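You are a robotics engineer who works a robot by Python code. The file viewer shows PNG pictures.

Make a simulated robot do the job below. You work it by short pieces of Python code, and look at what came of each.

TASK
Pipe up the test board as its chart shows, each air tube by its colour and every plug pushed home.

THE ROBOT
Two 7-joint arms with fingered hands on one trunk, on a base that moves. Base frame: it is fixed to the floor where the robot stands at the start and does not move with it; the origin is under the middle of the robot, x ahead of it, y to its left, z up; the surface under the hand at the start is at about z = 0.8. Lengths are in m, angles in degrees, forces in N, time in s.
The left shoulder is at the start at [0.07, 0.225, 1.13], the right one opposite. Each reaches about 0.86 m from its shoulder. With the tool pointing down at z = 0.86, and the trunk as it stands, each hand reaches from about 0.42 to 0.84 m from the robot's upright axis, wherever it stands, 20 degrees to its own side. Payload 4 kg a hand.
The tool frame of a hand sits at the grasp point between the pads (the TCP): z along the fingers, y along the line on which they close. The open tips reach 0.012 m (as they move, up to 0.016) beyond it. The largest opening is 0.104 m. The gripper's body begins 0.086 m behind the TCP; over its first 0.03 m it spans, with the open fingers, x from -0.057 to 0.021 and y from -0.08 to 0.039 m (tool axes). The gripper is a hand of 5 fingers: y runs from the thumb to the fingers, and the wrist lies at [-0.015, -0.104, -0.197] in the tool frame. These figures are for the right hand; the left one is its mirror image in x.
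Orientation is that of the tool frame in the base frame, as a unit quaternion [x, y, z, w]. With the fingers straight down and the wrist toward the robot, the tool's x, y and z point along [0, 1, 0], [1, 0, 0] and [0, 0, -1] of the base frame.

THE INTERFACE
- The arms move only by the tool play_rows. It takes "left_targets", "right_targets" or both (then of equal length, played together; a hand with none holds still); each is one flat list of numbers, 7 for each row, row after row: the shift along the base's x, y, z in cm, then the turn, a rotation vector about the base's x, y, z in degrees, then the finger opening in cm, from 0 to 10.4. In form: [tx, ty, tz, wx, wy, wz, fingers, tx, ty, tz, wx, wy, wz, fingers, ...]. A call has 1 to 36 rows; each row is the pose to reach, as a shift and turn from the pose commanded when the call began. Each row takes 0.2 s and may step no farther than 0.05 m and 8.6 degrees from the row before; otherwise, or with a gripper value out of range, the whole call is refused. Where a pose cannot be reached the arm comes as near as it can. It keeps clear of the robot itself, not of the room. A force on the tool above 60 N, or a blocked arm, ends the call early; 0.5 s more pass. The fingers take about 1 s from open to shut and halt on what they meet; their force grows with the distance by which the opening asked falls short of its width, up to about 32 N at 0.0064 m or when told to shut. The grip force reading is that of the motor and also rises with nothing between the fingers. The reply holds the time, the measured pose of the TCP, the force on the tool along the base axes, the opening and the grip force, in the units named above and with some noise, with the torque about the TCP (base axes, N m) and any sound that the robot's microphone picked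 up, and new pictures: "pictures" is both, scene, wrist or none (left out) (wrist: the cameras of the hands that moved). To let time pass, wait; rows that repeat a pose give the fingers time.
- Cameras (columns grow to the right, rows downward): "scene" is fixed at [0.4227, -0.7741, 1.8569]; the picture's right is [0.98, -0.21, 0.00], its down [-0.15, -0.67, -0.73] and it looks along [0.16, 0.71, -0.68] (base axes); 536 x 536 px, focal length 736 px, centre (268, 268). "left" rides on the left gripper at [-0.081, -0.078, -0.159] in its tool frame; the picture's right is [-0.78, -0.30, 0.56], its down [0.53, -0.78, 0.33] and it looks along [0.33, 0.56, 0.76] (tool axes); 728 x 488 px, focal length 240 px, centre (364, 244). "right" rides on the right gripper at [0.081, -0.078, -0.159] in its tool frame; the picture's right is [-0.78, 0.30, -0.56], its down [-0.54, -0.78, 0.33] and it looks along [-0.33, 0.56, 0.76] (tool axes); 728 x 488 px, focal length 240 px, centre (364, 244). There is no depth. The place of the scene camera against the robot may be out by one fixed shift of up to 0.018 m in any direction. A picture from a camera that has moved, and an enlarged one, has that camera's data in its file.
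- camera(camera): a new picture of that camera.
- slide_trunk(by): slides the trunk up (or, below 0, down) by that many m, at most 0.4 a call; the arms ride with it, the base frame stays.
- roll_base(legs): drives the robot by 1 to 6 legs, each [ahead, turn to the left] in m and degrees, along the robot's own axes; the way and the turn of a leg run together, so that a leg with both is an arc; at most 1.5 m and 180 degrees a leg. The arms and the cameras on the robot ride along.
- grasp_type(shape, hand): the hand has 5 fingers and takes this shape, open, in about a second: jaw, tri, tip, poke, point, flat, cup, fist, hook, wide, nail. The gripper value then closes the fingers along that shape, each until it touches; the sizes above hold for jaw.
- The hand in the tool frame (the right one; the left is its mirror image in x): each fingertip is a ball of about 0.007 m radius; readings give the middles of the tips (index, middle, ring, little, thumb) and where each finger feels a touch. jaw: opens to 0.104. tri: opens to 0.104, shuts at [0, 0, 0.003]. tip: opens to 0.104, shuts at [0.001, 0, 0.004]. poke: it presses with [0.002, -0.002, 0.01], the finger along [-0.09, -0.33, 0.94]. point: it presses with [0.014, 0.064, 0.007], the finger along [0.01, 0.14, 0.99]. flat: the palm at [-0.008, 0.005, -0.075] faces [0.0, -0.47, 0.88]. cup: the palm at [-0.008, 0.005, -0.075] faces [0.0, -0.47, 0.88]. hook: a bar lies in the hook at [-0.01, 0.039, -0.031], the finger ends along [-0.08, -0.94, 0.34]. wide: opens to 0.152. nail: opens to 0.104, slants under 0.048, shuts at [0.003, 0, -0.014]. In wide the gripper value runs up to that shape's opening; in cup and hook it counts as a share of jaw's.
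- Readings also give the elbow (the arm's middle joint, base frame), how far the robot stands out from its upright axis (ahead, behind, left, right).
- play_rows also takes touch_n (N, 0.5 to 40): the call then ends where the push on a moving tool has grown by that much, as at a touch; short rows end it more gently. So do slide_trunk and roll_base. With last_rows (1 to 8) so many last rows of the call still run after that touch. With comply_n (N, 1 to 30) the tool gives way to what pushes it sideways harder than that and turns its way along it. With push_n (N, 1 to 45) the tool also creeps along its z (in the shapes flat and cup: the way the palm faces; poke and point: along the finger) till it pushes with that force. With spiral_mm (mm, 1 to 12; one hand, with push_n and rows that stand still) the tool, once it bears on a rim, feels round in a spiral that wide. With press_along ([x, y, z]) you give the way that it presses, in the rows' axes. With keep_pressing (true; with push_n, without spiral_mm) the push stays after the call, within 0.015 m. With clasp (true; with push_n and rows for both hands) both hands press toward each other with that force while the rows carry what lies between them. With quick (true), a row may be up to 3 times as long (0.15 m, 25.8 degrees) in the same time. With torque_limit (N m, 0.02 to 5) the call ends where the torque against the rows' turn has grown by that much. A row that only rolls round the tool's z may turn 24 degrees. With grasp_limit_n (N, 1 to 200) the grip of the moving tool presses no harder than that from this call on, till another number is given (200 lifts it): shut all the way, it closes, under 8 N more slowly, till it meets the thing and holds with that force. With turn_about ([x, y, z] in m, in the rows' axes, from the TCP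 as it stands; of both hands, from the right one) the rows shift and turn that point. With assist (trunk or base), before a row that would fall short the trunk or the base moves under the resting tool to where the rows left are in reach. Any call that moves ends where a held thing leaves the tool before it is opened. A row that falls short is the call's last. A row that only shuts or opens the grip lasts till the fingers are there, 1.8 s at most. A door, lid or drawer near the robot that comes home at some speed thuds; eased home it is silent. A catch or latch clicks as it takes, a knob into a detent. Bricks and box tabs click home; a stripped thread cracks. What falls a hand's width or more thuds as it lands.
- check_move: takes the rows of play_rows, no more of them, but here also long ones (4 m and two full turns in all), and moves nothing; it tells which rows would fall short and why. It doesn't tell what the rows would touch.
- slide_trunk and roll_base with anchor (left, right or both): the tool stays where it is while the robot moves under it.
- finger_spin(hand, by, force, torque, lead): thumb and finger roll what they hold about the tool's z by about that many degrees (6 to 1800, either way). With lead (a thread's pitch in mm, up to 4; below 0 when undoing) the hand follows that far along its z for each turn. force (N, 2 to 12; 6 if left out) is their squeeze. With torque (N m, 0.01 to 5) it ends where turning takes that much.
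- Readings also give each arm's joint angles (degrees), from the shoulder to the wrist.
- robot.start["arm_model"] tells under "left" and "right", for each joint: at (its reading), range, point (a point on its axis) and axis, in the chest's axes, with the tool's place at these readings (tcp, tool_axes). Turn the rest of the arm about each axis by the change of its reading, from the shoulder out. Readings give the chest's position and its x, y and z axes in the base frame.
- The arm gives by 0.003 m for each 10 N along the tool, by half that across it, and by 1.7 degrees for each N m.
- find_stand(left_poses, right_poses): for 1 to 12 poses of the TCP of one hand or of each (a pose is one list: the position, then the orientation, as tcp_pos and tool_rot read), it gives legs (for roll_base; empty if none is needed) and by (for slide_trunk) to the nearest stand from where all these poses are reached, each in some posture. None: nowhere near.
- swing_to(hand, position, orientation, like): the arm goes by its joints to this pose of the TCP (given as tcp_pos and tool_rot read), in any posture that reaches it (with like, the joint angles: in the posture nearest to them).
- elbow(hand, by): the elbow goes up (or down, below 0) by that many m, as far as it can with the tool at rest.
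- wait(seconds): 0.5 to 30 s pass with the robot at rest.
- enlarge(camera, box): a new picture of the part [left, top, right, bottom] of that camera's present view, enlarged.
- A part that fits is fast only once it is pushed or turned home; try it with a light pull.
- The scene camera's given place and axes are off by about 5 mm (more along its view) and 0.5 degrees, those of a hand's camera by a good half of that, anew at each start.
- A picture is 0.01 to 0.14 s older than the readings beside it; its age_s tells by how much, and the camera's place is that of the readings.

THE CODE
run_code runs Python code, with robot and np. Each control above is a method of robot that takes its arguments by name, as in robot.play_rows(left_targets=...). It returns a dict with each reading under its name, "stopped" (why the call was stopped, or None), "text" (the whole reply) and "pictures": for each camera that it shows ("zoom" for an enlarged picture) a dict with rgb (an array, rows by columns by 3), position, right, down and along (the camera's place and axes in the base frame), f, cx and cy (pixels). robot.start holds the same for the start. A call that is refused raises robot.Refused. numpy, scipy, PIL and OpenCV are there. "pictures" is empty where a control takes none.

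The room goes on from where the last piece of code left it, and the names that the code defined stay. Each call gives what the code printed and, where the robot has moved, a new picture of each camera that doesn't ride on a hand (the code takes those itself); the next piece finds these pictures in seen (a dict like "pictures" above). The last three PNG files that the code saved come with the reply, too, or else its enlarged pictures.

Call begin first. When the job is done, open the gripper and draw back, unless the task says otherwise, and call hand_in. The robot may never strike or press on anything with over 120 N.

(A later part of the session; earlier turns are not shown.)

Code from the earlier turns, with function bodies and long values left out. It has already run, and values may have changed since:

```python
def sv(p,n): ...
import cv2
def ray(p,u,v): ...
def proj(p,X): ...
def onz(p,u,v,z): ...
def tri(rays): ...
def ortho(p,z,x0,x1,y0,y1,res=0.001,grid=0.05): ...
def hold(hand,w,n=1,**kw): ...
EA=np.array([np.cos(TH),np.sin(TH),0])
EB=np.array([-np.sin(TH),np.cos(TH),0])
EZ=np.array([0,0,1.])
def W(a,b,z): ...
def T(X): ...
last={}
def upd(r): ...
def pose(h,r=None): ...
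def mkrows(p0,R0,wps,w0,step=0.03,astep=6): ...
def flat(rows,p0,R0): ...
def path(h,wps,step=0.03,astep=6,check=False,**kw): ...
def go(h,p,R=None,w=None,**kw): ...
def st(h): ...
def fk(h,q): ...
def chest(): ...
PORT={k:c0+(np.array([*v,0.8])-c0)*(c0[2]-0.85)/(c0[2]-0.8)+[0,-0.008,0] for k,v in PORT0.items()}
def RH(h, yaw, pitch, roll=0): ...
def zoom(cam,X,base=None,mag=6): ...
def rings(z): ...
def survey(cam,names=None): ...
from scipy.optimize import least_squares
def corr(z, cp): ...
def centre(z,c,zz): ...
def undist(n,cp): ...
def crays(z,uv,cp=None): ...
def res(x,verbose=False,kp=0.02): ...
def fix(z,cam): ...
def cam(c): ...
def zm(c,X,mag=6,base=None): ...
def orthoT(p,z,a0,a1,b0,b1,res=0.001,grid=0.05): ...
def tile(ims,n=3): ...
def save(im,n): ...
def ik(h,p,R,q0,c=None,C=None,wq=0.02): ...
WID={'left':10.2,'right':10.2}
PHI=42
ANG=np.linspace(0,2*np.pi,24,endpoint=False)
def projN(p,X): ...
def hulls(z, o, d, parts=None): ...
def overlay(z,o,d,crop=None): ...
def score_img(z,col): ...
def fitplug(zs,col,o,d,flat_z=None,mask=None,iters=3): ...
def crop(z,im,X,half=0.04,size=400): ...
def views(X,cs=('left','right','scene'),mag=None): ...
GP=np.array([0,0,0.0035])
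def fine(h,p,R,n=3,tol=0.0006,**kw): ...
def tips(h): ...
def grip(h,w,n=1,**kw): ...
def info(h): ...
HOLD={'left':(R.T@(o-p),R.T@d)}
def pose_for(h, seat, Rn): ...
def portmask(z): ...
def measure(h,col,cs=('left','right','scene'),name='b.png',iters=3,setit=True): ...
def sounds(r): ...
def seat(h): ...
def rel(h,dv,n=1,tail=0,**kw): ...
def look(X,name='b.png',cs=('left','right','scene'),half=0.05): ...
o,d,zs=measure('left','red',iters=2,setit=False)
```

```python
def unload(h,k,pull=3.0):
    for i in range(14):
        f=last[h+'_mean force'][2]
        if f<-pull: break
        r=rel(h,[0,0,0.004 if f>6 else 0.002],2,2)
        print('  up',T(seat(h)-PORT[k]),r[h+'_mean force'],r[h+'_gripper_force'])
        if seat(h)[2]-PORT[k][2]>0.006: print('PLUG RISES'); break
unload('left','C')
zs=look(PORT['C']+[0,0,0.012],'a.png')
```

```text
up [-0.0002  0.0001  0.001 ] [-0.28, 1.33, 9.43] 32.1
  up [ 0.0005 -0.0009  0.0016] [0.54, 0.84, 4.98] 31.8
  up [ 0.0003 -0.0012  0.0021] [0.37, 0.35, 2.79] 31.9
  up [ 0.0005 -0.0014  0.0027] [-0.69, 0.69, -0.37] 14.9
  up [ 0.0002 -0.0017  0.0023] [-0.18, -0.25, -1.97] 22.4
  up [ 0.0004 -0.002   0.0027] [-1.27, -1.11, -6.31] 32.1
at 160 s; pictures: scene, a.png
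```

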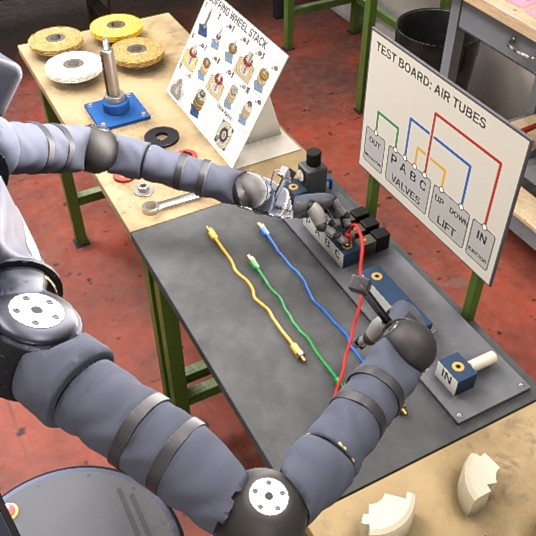

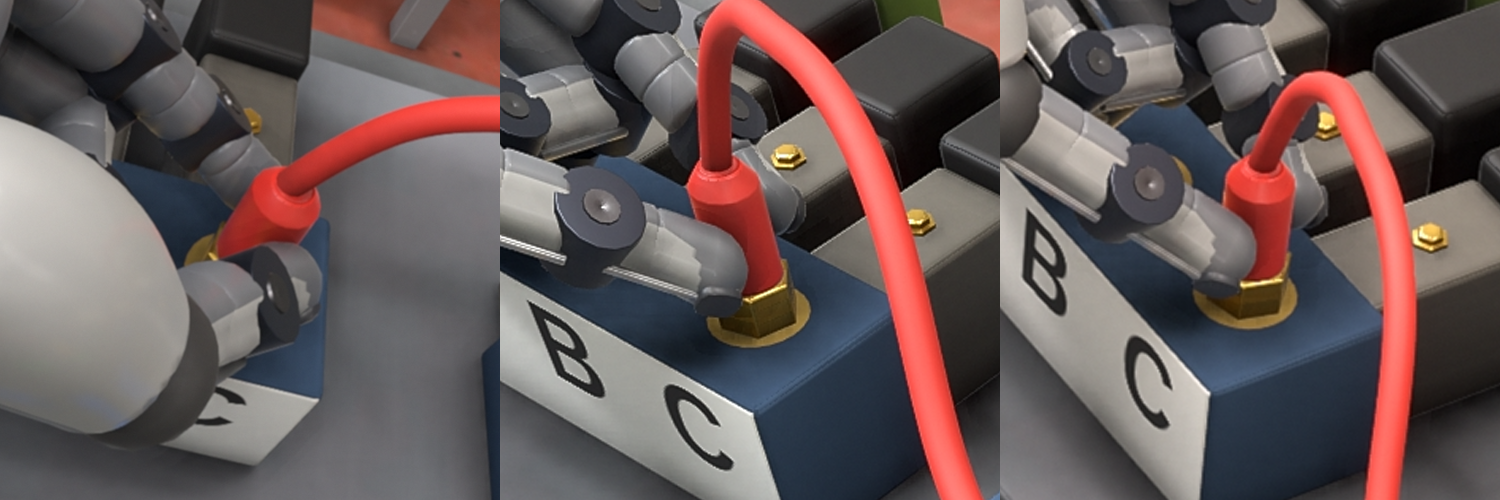

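```python
def release(h,back=0.07,w=3.4,down=0.003):
    if down: rel(h,[0,0,-down],2,2)
    print('before opening',last[h+'_mean force'])
    grip(h,w,3); p,R=pose(h)
    rel(h,-R[:,2]*0.03,4,0,touch_n=5); rel(h,-R[:,2]*(back-0.03)+[0,0,0.01],4,1)
release('left')
go('right',W(0.60,-0.40,1.05),RH('right',90,55)); st('right')
upd(robot.wait(seconds=0.5))
zs=look(PORT['C']+[0,0,0.012],'a.png')
def top(name='c.png',c='scene'):
    b=cam(c)
    if c=='scene': b=fix(robot.enlarge(camera='scene',box=[120,120,536,536])['pictures']['zoom'],'scene')
    save(orthoT(b,0.8075,0.45,1.05,-0.42,0.42),name)
top(); save(cam('right'),'b.png')
```

```text
before opening [-0.65, -0.17, -4.15]
right T [ 0.6017 -0.3992  1.0505] q [67.3, 97.9, -69.9, 105.6, -57.2, 45.6, -172.9] F [-0.1, 0.3, 0.7] w 0.0341 gf 0.0 elbow [ 0.1867 -0.5515  1.219 ]
at 168 s; pictures: scene, a.png, c.png, b.png
```

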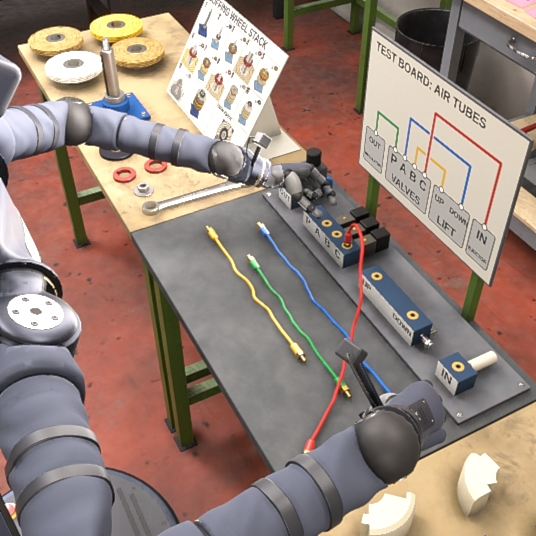

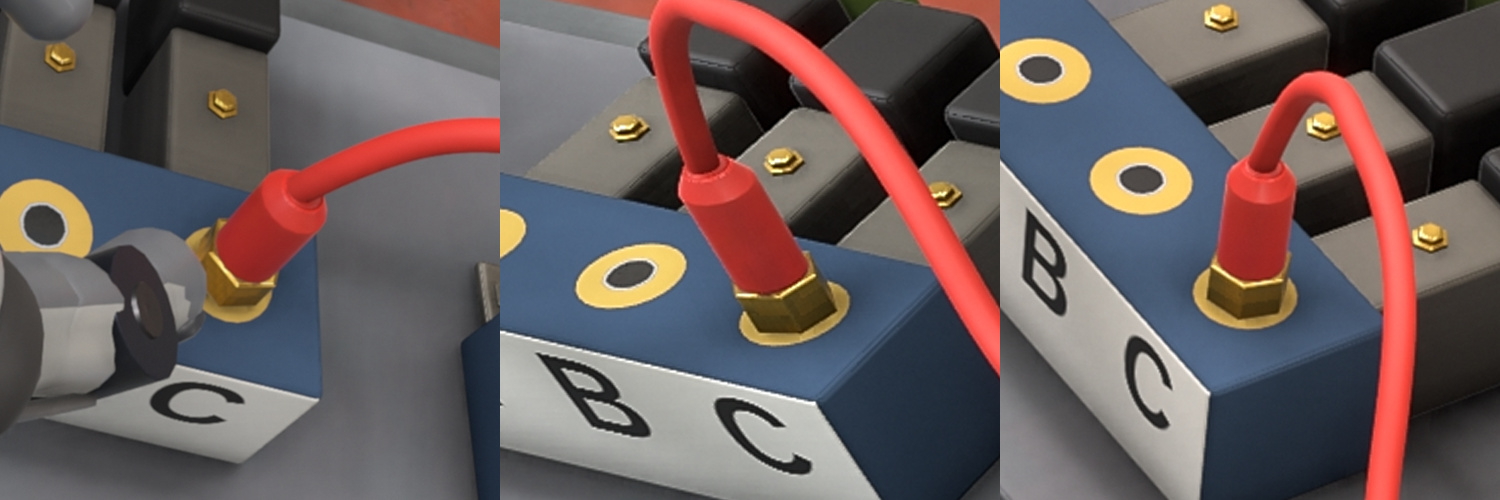

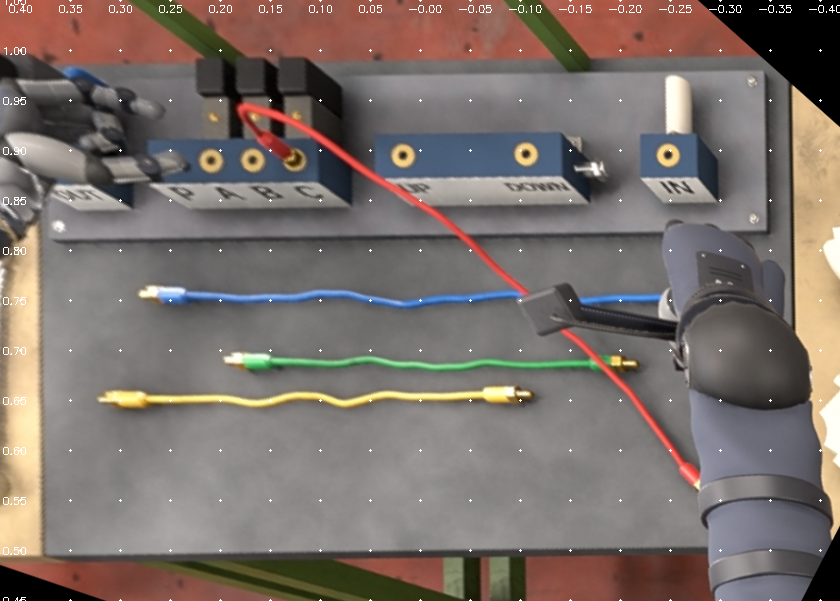

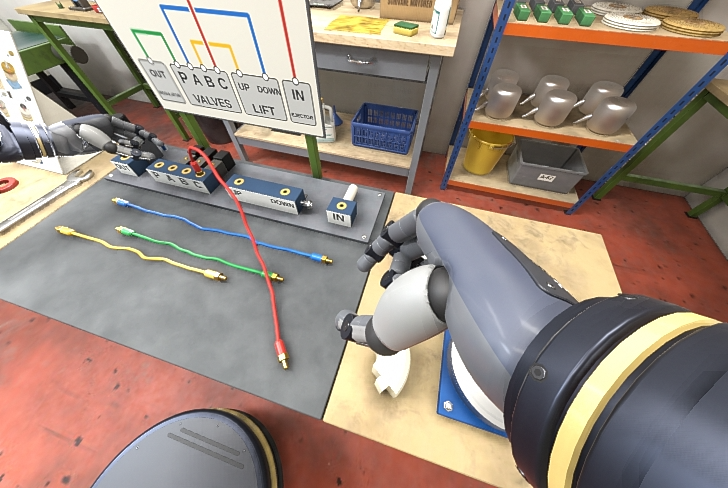

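```python
def pickR(h,d,phi=PHI):
    t=T(d); yaw=np.degrees(np.arctan2(-t[1],-t[0]))
    return RH(h,yaw,180-phi)
def locate(col,o,d,cs=('left','right','scene'),name='a.png',flat_z=0.8072):
    upd(robot.wait(seconds=0.5))
    zs=views(o-d*0.008,cs); o,d,sc=fitplug(zs,col,o,d,flat_z=flat_z,mask=portmask)
    print('lying seat',T(o),'dir',T(d),'score',round(sc))
    save(tile([crop(z,overlay(z,o,d),o-d*0.008,0.05,500) for z in zs]),name); return o,d
go('right',W(0.68,-0.24,0.99),RH('right',100,55)); st('right')
p,R=pose('left')
path('left',[(W(0.76,0.20,0.98),R),(W(0.652,0.27,0.90),RH('left',-90,180-PHI),3.6)]); st('left')
o,d=locate('yellow',W(0.652,0.307,0.8072),EB)
```

```text
off by 0.002286494563299675 0.40442187815932823
right T [ 0.6789 -0.239   0.9883] q [66.3, 71.4, -72.7, 103.7, -80.3, 40.2, -154.5] F [-0.1, -0.1, -0.6] w 0.0341 gf 0.1 elbow [ 0.3267 -0.5271  1.164 ]
off by 0.0035785467264339453 0.290528400309516
left T [0.6513 0.2699 0.8965] q [80.1, 37.1, -109.4, 111.9, 25.1, -104.8, 64.1] F [-0.5, -0.6, 0.5] w 0.0356 gf 0.1 elbow [0.468  0.416  1.1485]
lying seat [0.6497 0.3055 0.8072] dir [-0.0272  0.9996  0.    ] score 1065
at 175 s; pictures: scene, a.png
```

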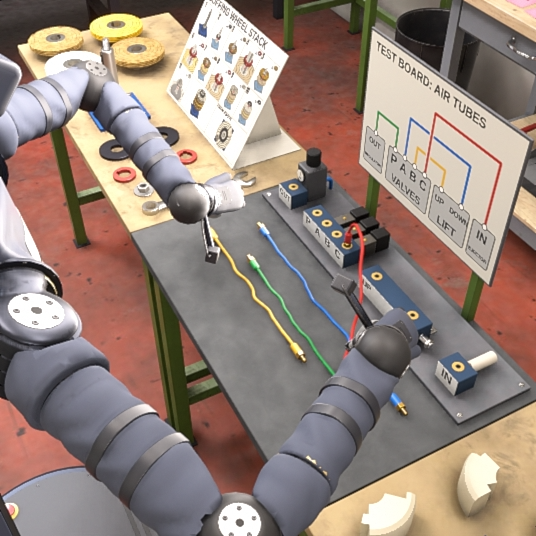

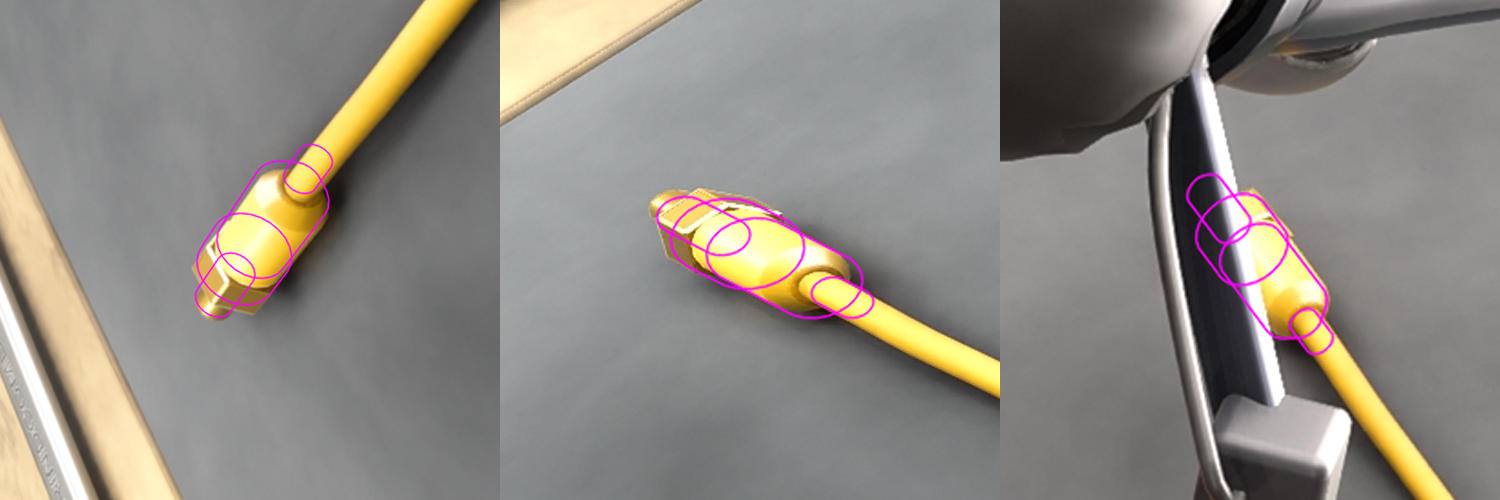

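```python
def pick(h,o,d,s_=0.020,phi=PHI,w=3.4,zt=0.8080):
    R=pickR(h,d,phi); G=o-d*s_; G[2]=zt
    go(h,G-R@GP+[0,0,0.02],R,w=w); fine(h,G-R@GP+[0,0,0.02],R)
    r=rel(h,[0,0,-0.016],8,1,touch_n=2.5)
    if r['stopped']:
        info(h); print('early touch',tips(h)[[0,4]]); return False
    p1,_=pose(h); e=G-R@GP-p1; rel(h,[e[0],e[1],0],1,1)
    r=rel(h,[0,0,e[2]-0.003],8,0,touch_n=2.0)
    print('tips',tips(h)[[0,4]],'want',T(G)); za=zm(h,G,4)
    if tips(h)[[0,4],2].min()>zt+0.003: info(h); save(za,'a.png'); return False
    grip(h,0,4,grasp_limit_n=7); grip(h,0,3,grasp_limit_n=200); info(h); zb=zm(h,G,4)
    p,R=pose(h); HOLD[h]=(R.T@(o-p),R.T@d)
    rel(h,[0,0,0.025],4,2); info(h); zc=zm(h,G+[0,0,0.025],4)
    save(tile([za,zb,zc],2),'a.png'); return True
pick('left',W(0.651,0.3065,0.8072),W(-0.015,1,0))
```

```text
stop: stopped in row 8 (left hand): the force on the tool changed by as much
tips [[0.6755 0.2861 0.8086]
 [0.6259 0.2844 0.81  ]] want [0.6513 0.2865 0.808 ]
left w 0.008 gf 32.6 F [-1.8, 0.4, 2.3] mean [-0.14, 0.24, 2.32] tips [[-0.0005, 0.0109, 0.0037], [0.0008, -0.0131, 0.002]] touch ['left_touch: [[0.0001, 0.0078, 0.0046], -, -, -, [-0.0003, -0.0081, 0.0036]]']
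left w 0.0093 gf 14.1 F [-0.7, 0.7, 0.5] mean [-0.01, 0.34, -0.21] tips [[-0.0005, 0.0109, 0.0037], [0.0006, -0.0138, 0.0032]] touch ['left_touch: [[-0.0001, 0.0064, 0.0025], -, -, -, [-0.001, -0.009, 0.0045]]']
at 187 s; pictures: scene, a.png
```

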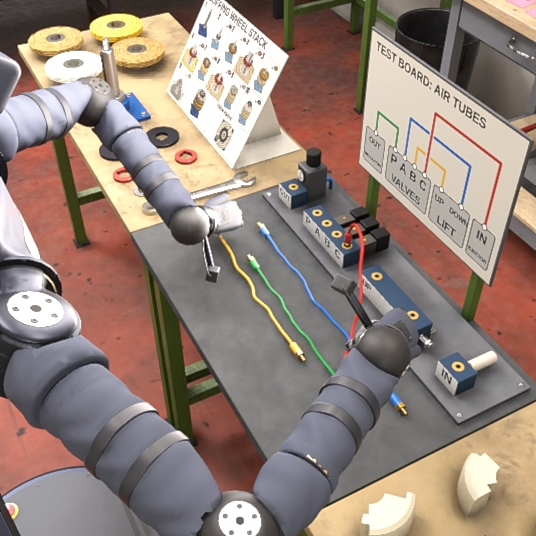

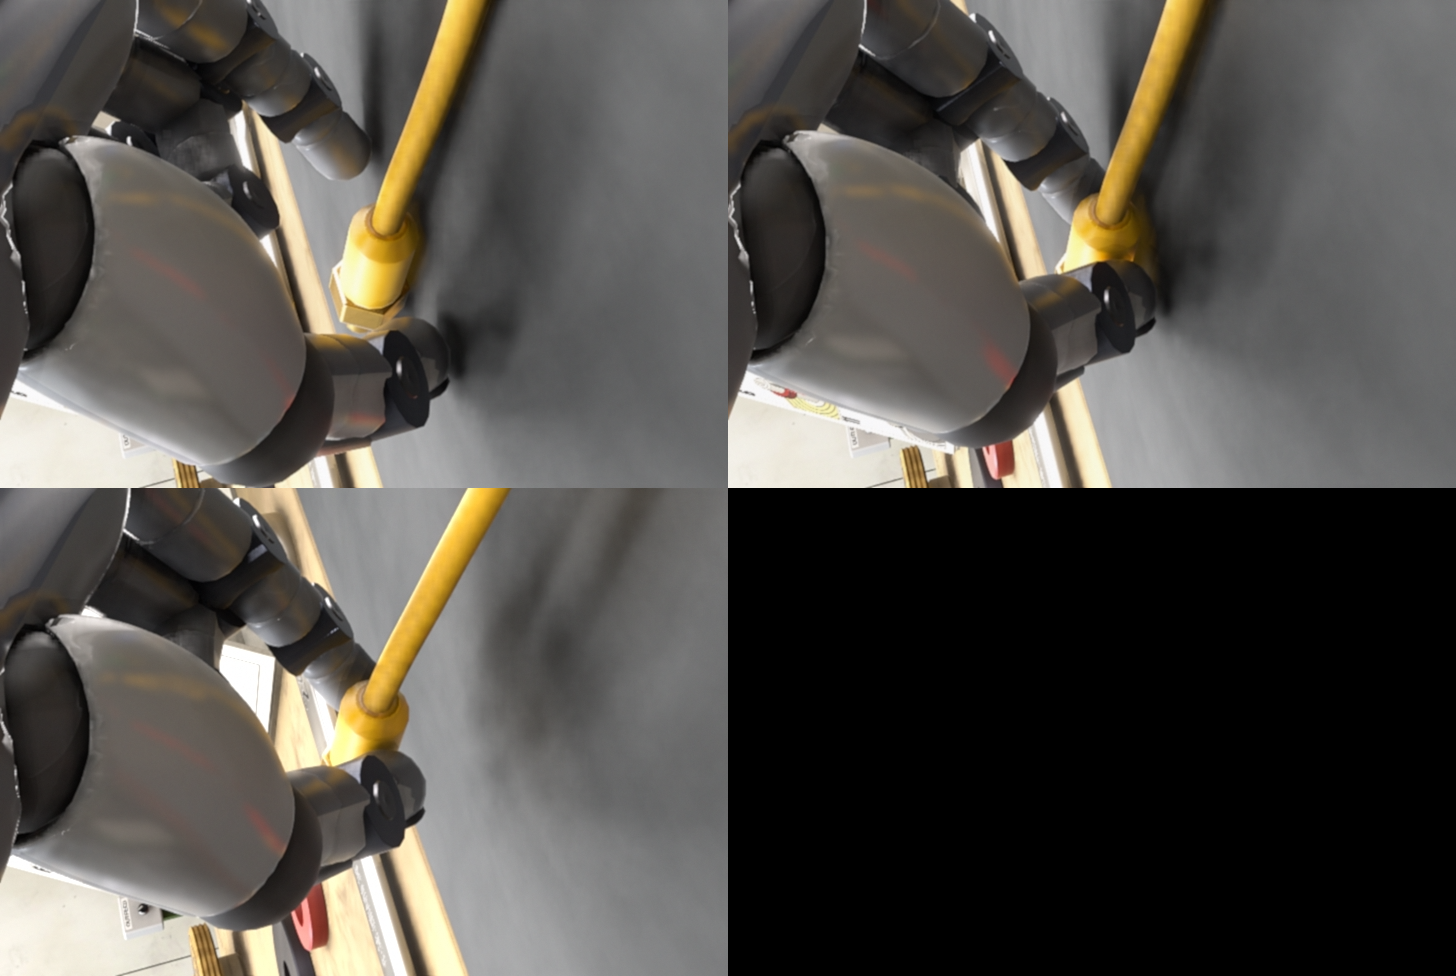

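```python
pp,RR=pose_for('left',PORT['B']+[0,0,0.04],RH('left',-70,PHI-6))
RR=RH('left',-70,PHI-4)
r=path('left',[(W(0.67,0.26,0.875),RH('left',-90,105)),(W(0.75,0.20,0.915),RH('left',-80,55)),(pp,RR)],step=0.012,astep=5)
fine('left',pp,RR); info('left'); st('left')
go('right',W(0.66,-0.12,0.94),RH('right',100,78)); st('right')
HOLD['left']=(np.array([0.014,-0.001,0.0155]),np.array([0.80,0,0.60]))
o,d,zs=measure('left','yellow'); save(cam('right'),'c.png')
```

```text
left w 0.0097 gf 14.6 F [0.4, -0.4, -0.3] mean [-0.01, 0.34, -0.21] tips [[-0.0005, 0.0109, 0.0037], [0.0008, -0.014, 0.003]] touch ['left_touch: [[0.0004, 0.007, 0.0037], -, -, -, [0.0004, -0.0089, 0.0028]]']
left T [0.8588 0.1308 0.9135] q [62.2, 37.0, -76.8, 74.3, 46.6, -21.5, 90.9] F [0.4, -0.4, -0.3] w 0.0097 gf 14.6 elbow [0.4462 0.4119 1.084 ]
right T [ 0.6614 -0.1198  0.9407] q [70.0, 51.4, -80.5, 117.0, -130.8, 61.1, -113.8] F [0.5, 0.4, 0.1] w 0.0341 gf 0.1 elbow [ 0.4209 -0.4682  1.1339]
seat [0.8588 0.124  0.9205] dir [ 0.0608  0.5678 -0.8209] score 918 in tool [-0.0082 -0.0028  0.0016] [0.9643 0.2437 0.1039]
at 198 s; pictures: scene, b.png, c.png
```

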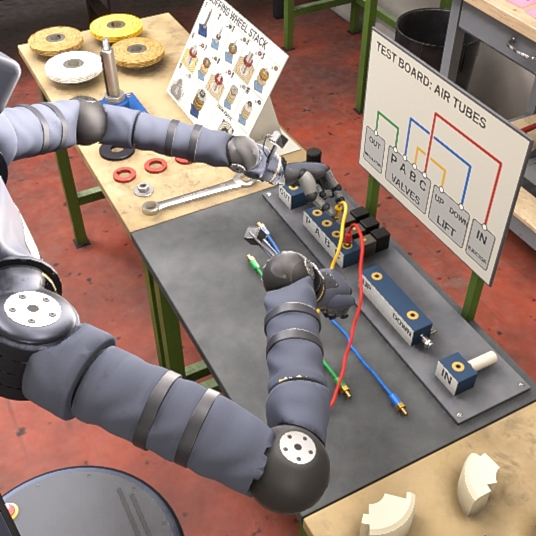

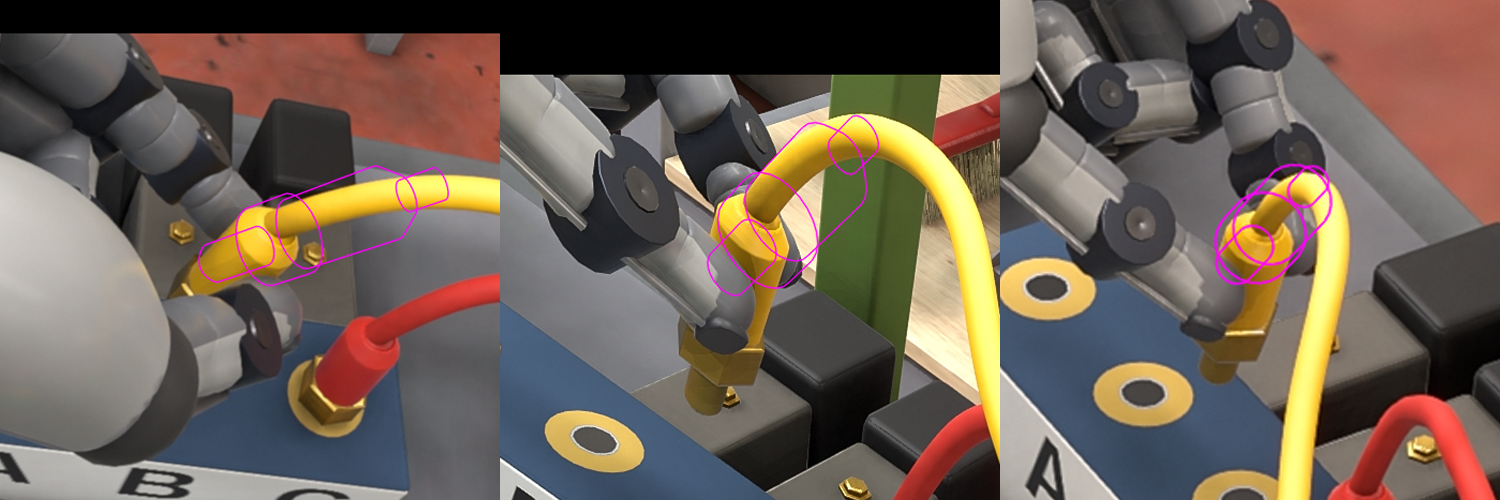

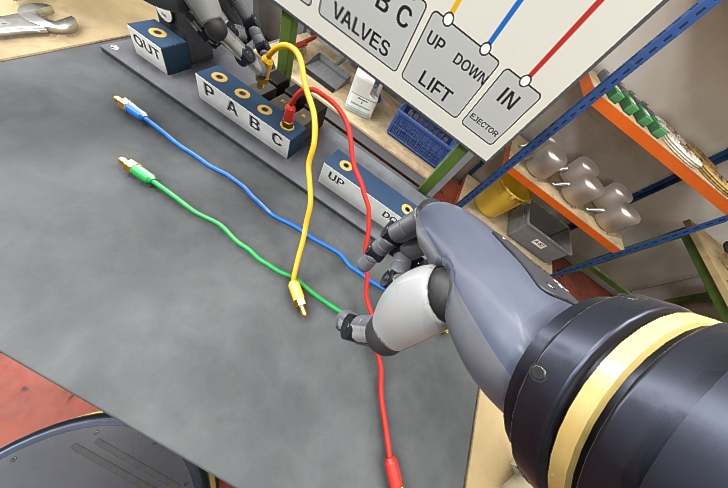

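```python
def uncrop(z,X,uv,half=0.05,size=500):
    c=proj(z,X); ppm=z['f']/((X-z['position'])@z['along']); s_=half*ppm
    return c+(np.array(uv)-size/2)*2*s_/size
def keyfit(zs,X,tipuv,entuv,o,d):
    def f(x):
        dd=x[3:]/np.linalg.norm(x[3:]); out=[(np.linalg.norm(x[3:])-1)*10]
        for z,a,b in zip(zs,tipuv,entuv):
            for uv,s_ in((a,-0.0135),(b,0.034)):
                if uv is None: continue
                c,r_=ray(z,*uncrop(z,X,uv)); out+=list(np.cross(x[:3]-dd*s_-c,r_)*1000)
        return out
    s=least_squares(f,np.r_[o,d]); print('keyfit rms',np.sqrt(np.mean(s.fun**2)))
    return s.x[:3],s.x[3:]/np.linalg.norm(s.x[3:])
Xc=o+d*0.003
o1,d1=keyfit(zs,Xc,[None,(202,404),(217,373)],[(280,222),(262,212),(262,232)],W(0.86,0.13,0.89),-EZ)
p,R=pose('left'); print(T(o1),T(d1),R.T@(o1-p),R.T@d1)
_score=score_img
def score_img(z,col):
    g,k=_score(z,col)
    if col=='yellow':
        u=np.where((g>=1)|(k>=1),1,np.minimum(g,k)).astype(np.float32); u[u<0]=-0.6
        return u,u.copy()
    return g,k
o2,d2,sc=fitplug(zs,'yellow',o1,d1,mask=portmask,iters=1); print(T(o2),T(d2),R.T@(o2-p),R.T@d2)
save(tile([crop(z,overlay(z,o1,d1),o1,0.05,500) for z in zs]+[crop(z,overlay(z,o2,d2),o1,0.05,500) for z in zs]),'a.png')
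```

```text
keyfit rms 0.58547734745327
[0.8589 0.1313 0.8932] [-0.0231  0.2532 -0.9671] [ 0.0175 -0.0004  0.0131] [0.9127 0.0583 0.4045]
[0.8582 0.1298 0.896 ] [-0.0607  0.2335 -0.9705] [ 0.0146 -0.0016  0.0124] [0.9115 0.0162 0.411 ]
at 198 s; pictures: a.png
```

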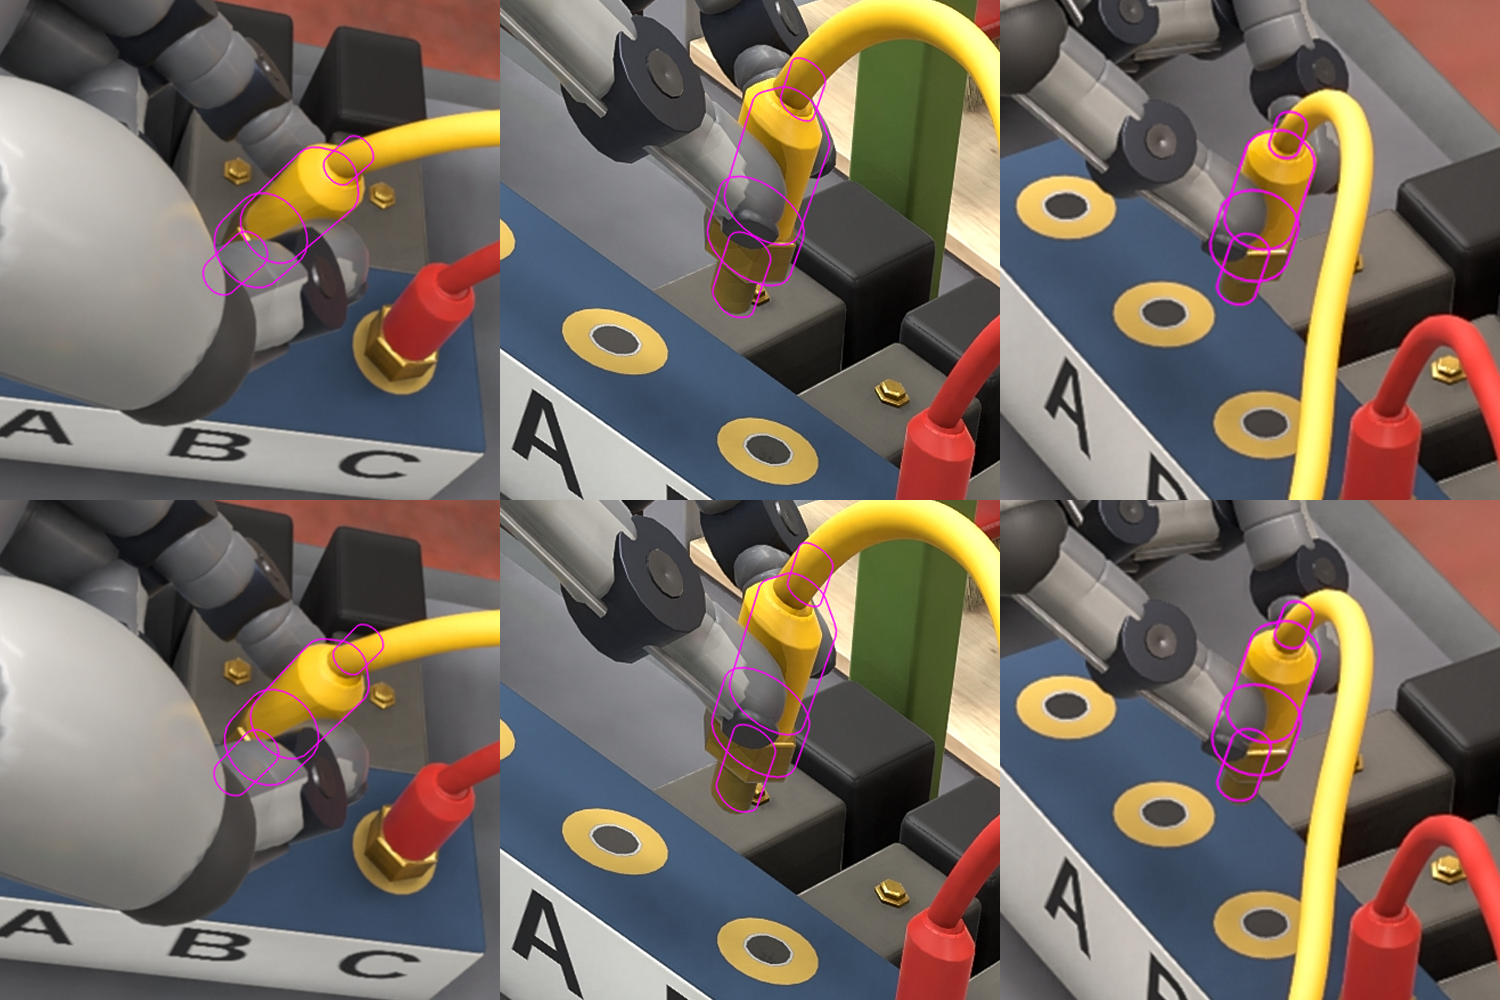

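```python
HOLD['left']=(R.T@(o1-p),R.T@d1)
def tip_pose(h,k,R,gap):
    ol,dl=HOLD[h]; return PORT[k]+[0,0,gap]-R@(ol+dl*0.014)
RR=RH('left',-42,31); pp=tip_pose('left','B',RR,0.012)
go('left',pp,RR,step=0.008,astep=4); fine('left',pp,RR); info('left'); st('left')
def show(h,cs=('left','right','scene'),name='b.png',extra=None):
    global ZS,XC
    upd(robot.wait(seconds=0.5))
    p,R=pose(h); o=p+R@HOLD[h][0]; d=R@HOLD[h][1]; XC=o.copy()
    ZS=views(o,cs); ims=[]
    for z in ZS:
        im=overlay(z,o,d)
        for k,P in PORT.items():
            if np.linalg.norm(P-o)<0.05:
                pts=projN(z,P+0.0105*(np.outer(np.cos(ANG),EA)+np.outer(np.sin(ANG),EB)))
                cv2.polylines(im,[np.round((pts-0.5)*16).astype(np.int32)],True,(0,255,255),1,cv2.LINE_AA,4)
        ims.append(crop(z,im,XC,0.05,500))
    save(tile([crop(z,z['rgb'],XC,0.05,500) for z in ZS]+ims,len(ZS)),name); print('model seat',T(o),'dir',T(d))
show('left'); save(zm('right',pose('left')[0]-0.03*RR[:,2],2.5),'c.png')
```

```text
left w 0.01 gf 14.7 F [0.0, 0.4, 0.1] mean [0.12, 0.39, -0.63] tips [[-0.0005, 0.0109, 0.0037], [-0.0008, -0.0128, 0.0022]] touch ['left_touch: [[-0.0004, 0.0071, 0.0043], -, -, -, [0.0, -0.0079, 0.0031]]']
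left T [0.8627 0.1256 0.8976] q [41.3, 24.9, -52.5, 81.5, -6.9, -46.9, 130.2] F [0.0, 0.4, 0.1] w 0.01 gf 14.7 elbow [0.4151 0.3555 0.9888]
model seat [0.864  0.1241 0.8758] dir [-0.0534  0.1322 -0.9898]
at 206 s; pictures: scene, b.png, c.png
```

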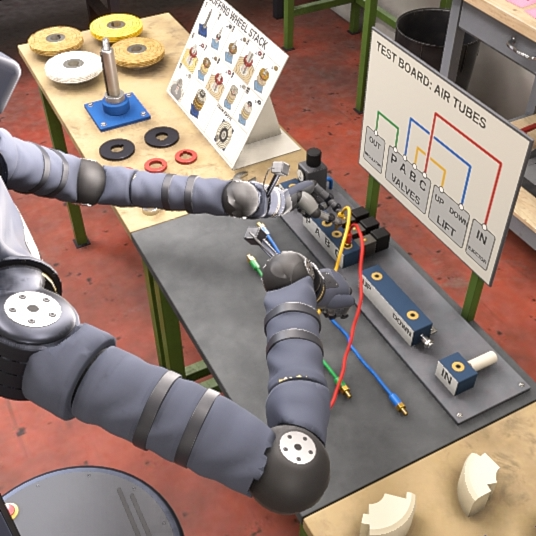

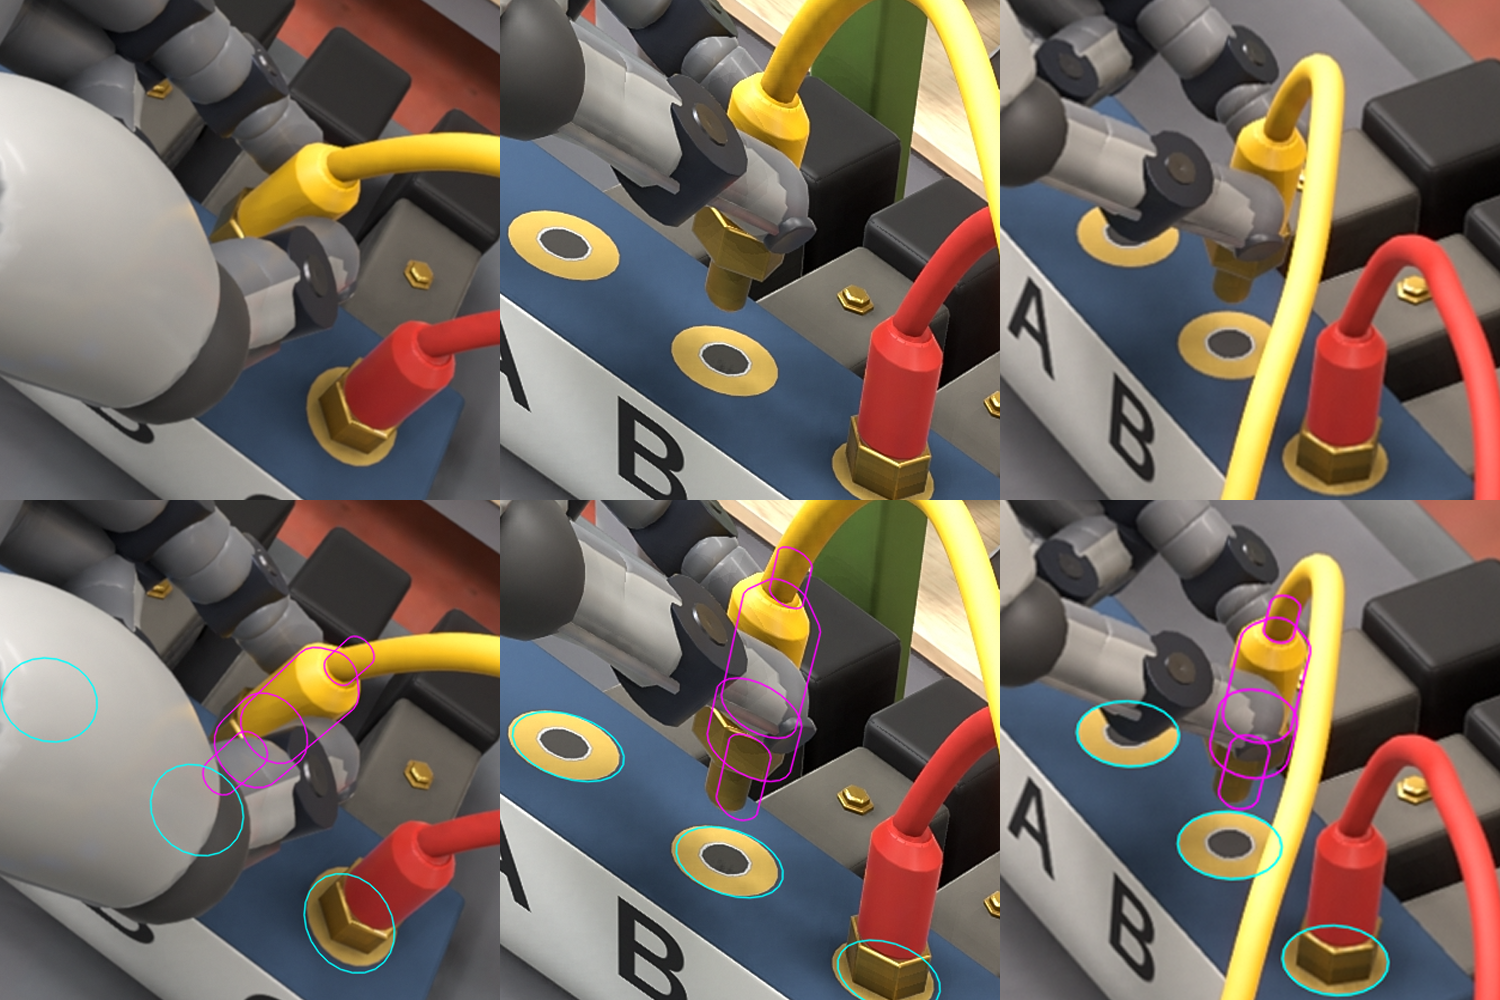

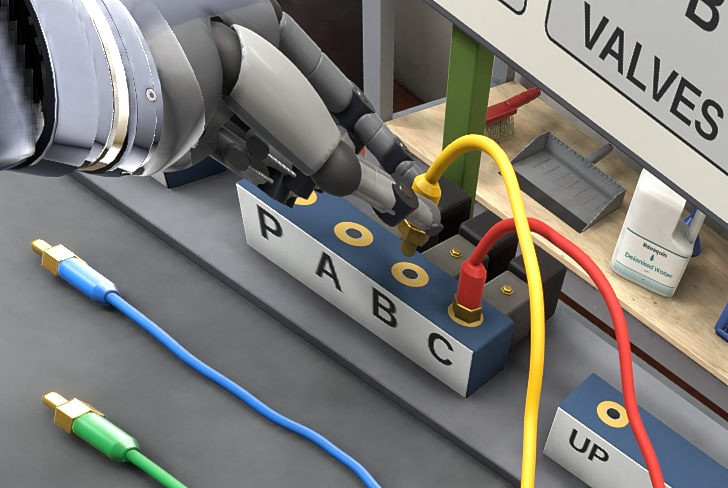

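```python
def register(z):
    ds=[]
    for g in rings(z):
        for k,P in PORT.items():
            if (P-z['position'])@z['along']<0.02: continue
            c,rad=centre(z,g[4],P[2])
            if np.linalg.norm(c-P)<0.005 and abs(rad-0.0105)<0.0012: ds.append(proj(z,c)-proj(z,P))
    return np.mean(ds,0) if ds else np.zeros(2)
def kf(h,tipuv,entuv,k=None):
    p,R=pose(h); o=p+R@HOLD[h][0]; d=R@HOLD[h][1]
    sh=[register(z) for z in ZS]; print('reg',np.round(sh,1).tolist())
    def f(x):
        dd=x[3:]/np.linalg.norm(x[3:]); out=[(np.linalg.norm(x[3:])-1)*10]
        for z,a,b,s0 in zip(ZS,tipuv,entuv,sh):
            for uv,s_ in((a,-0.0135),(b,0.034)):
                if uv is None: continue
                c,r_=ray(z,*(uncrop(z,XC,uv)-s0)); out+=list(np.cross(x[:3]-dd*s_-c,r_)*1000)
        return out
    s=least_squares(f,np.r_[o,d]); o,d=s.x[:3],s.x[3:]/np.linalg.norm(s.x[3:])
    HOLD[h]=(R.T@(o-p),R.T@d); print('rms %.2f'%np.sqrt(np.mean(s.fun**2)),'dir',T(d),'hold',HOLD[h])
    if k: print('tip-port',T(o+d*0.014-PORT[k]))
kf('left',[None,(226,300),(230,294)],[(338,165),(280,95),(277,130)],'B')
R=pose('left')[1]; pp=tip_pose('left','B',R,0.003)
go('left',pp,R,step=0.005); fine('left',pp,R); show('left')
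```

```text
reg [[0.0, 0.0], [-3.9, -1.0], [0.0, 0.0]]
rms 0.30 dir [-0.0544  0.1611 -0.9854] hold (array([0.0185, 0.0007, 0.0124]), array([0.9195, 0.0791, 0.3852]))
tip-port [0.0011 0.0022 0.0113]
off by 0.0020615781777277202 0.11388549629553135
model seat [0.8631 0.1227 0.8671] dir [-0.0522  0.1617 -0.9855]
at 214 s; pictures: scene, b.png
```

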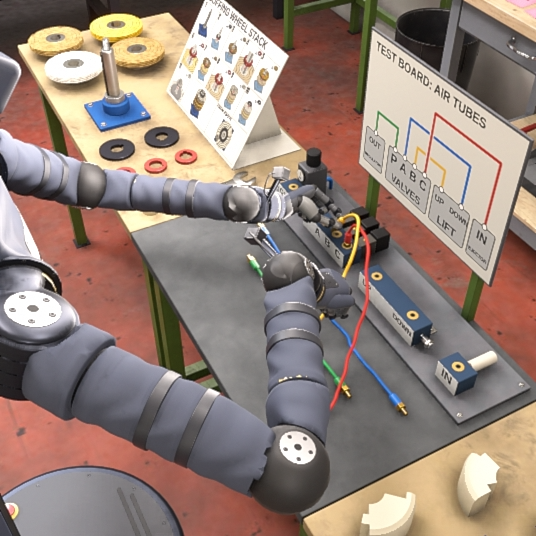

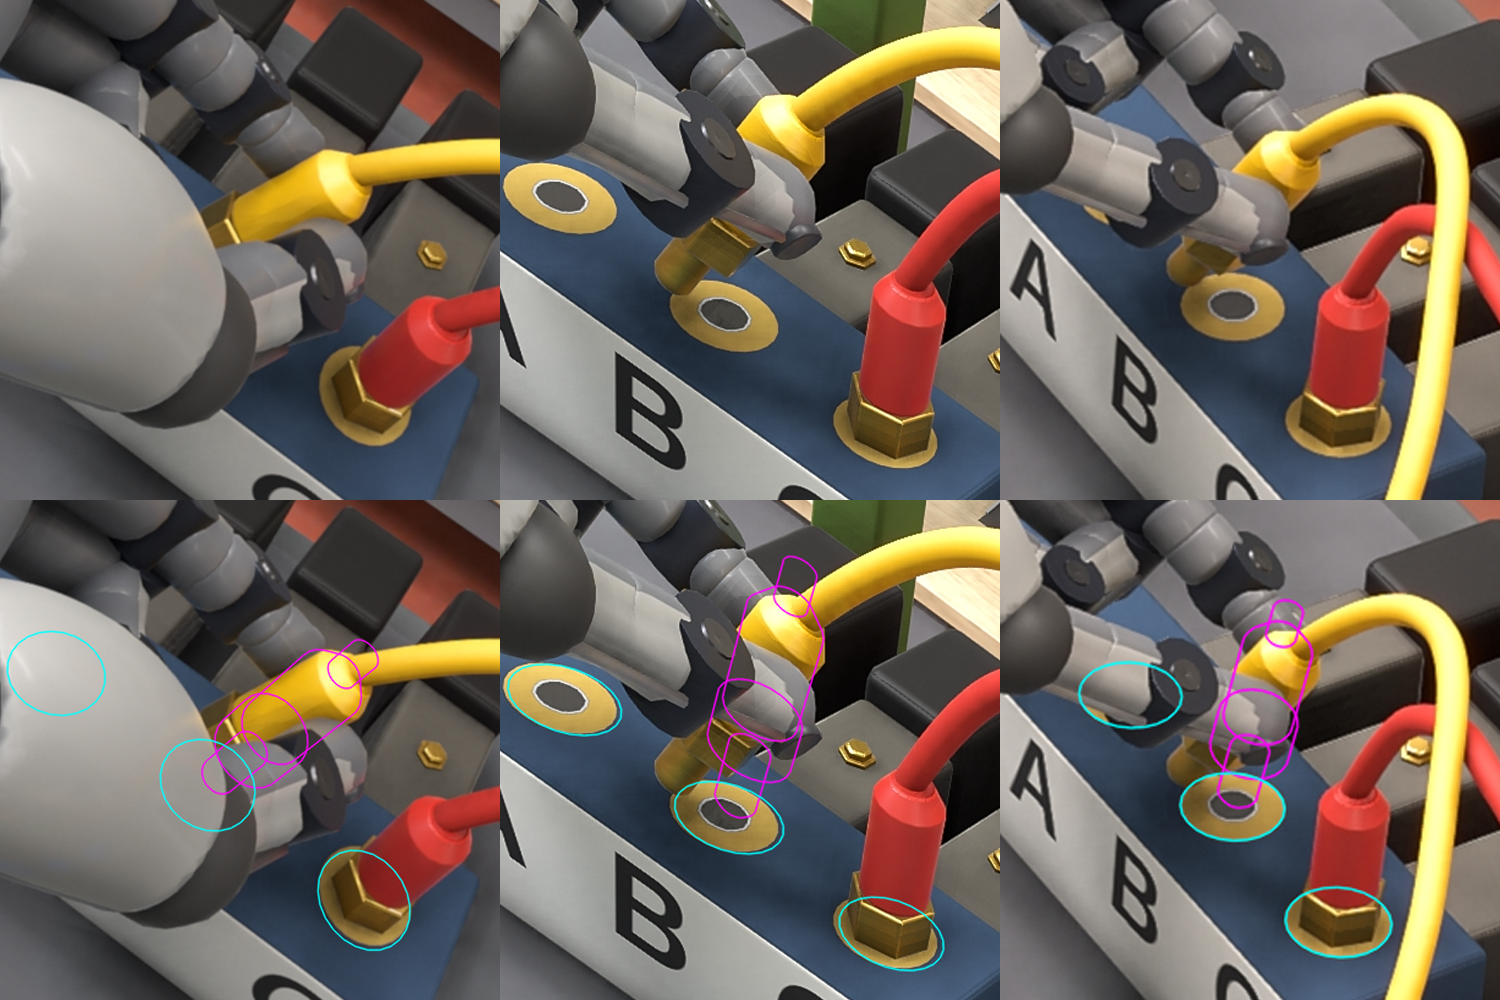

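```python
info('left'); st('left')
kf('left',[None,(178,273),(185,271)],[(358,170),(310,118),(305,143)],'B')
upd(robot.wait(seconds=2)); info('left')
show('left',name='a.png')
```

```text
left w 0.01 gf 14.5 F [-0.4, 0.0, -0.4] mean [0.18, -0.11, -0.69] tips [[-0.0005, 0.0109, 0.0037], [-0.0001, -0.0134, 0.0023]] touch ['left_touch: [[0.0002, 0.0066, 0.0047], -, -, -, [-0.0012, -0.0083, 0.0027]]']
left T [0.8619 0.1228 0.8893] q [40.5, 24.0, -52.3, 80.1, -8.3, -45.8, 130.7] F [-0.4, 0.0, -0.4] w 0.01 gf 14.5 elbow [0.4118 0.3472 0.9814]
reg [[0.0, 0.0], [-3.9, -1.3], [0.0, 0.0]]
rms 0.43 dir [-0.2674  0.3983 -0.8774] hold (array([0.021 , 0.0028, 0.0066]), array([0.9921, 0.1115, 0.0571]))
tip-port [-0.0059  0.0085  0.0054]
left w 0.0105 gf 14.8 F [0.2, -0.6, -0.7] mean [-0.05, -0.07, -0.22] tips [[-0.0005, 0.0109, 0.0037], [-0.0001, -0.0134, 0.0023]] touch ['left_touch: [[-0.0008, 0.0072, 0.004], -, -, -, [-0.0005, -0.0081, 0.0026]]']
model seat [0.8598 0.1286 0.868 ] dir [-0.2674  0.3983 -0.8774]
at 220 s; pictures: scene, a.png
```

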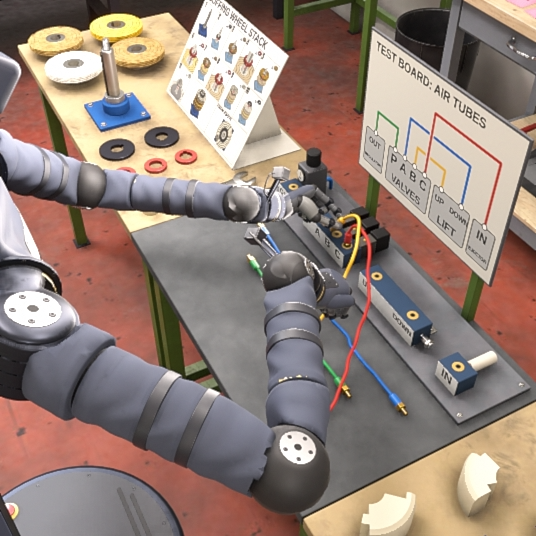

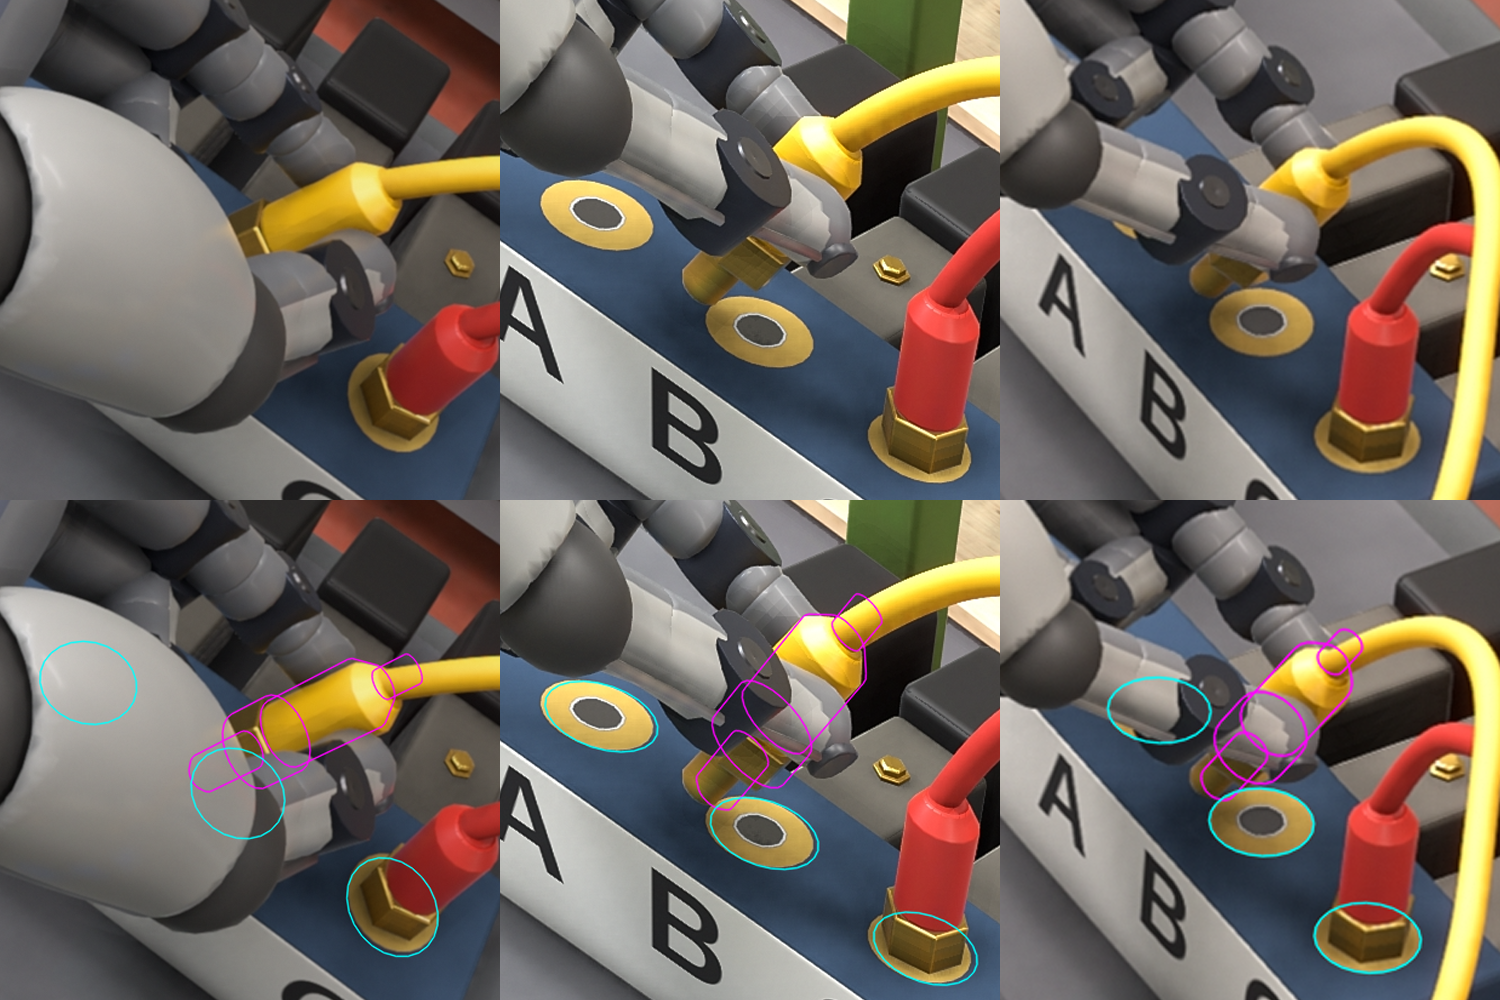

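```python
kf('left',[None,(202,286),(205,278)],[(393,180),(345,135),(333,162)],'B')
R=pose('left')[1]; dw=R@HOLD['left'][1]; hd=-dw.copy(); hd[2]=0; hd/=np.linalg.norm(hd)
pp=tip_pose('left','B',R,0.006)+hd*0.0012
go('left',pp,R,step=0.005); fine('left',pp,R,n=2); info('left')
r=rel('left',[0,0,-0.012],12,touch_n=2.0); info('left')
p,R=pose('left'); print('tip-port',T(p+R@(HOLD['left'][0]+0.014*HOLD['left'][1])-PORT['B']))
show('left')
```

```text
reg [[0.0, 0.0], [-3.7, -1.3], [2.9, -0.2]]
rms 0.53 dir [-0.3054  0.4277 -0.8508] hold (array([0.0202, 0.0011, 0.0038]), array([0.9941, 0.1081, 0.0023]))
tip-port [-0.0091  0.0089  0.0078]
left w 0.0105 gf 14.2 F [0.2, 0.4, -0.5] mean [-0.21, 0.0, -0.29] tips [[-0.0005, 0.0109, 0.0037], [-0.0001, -0.0134, 0.0023]] touch ['left_touch: [[-0.0015, 0.0071, 0.0035], -, -, -, [-0.0016, -0.0078, 0.0032]]']
  stop: stopped in row 11 (left hand): the force on the tool changed by as muc
left w 0.0086 gf 13.9 F [-0.8, 0.9, -0.7] mean [-0.21, 0.0, -0.29] tips [[-0.0014, 0.0102, 0.0044], [0.0003, -0.0139, 0.0029]] touch ['left_touch: [[-0.0006, 0.0068, 0.004], -, -, -, [-0.0011, -0.0097, 0.0037]]']
tip-port [ 0.0018 -0.0009 -0.0013]
model seat [0.8676 0.1185 0.8612] dir [-0.3063  0.4295 -0.8496]
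at 225 s; pictures: scene, b.png
```

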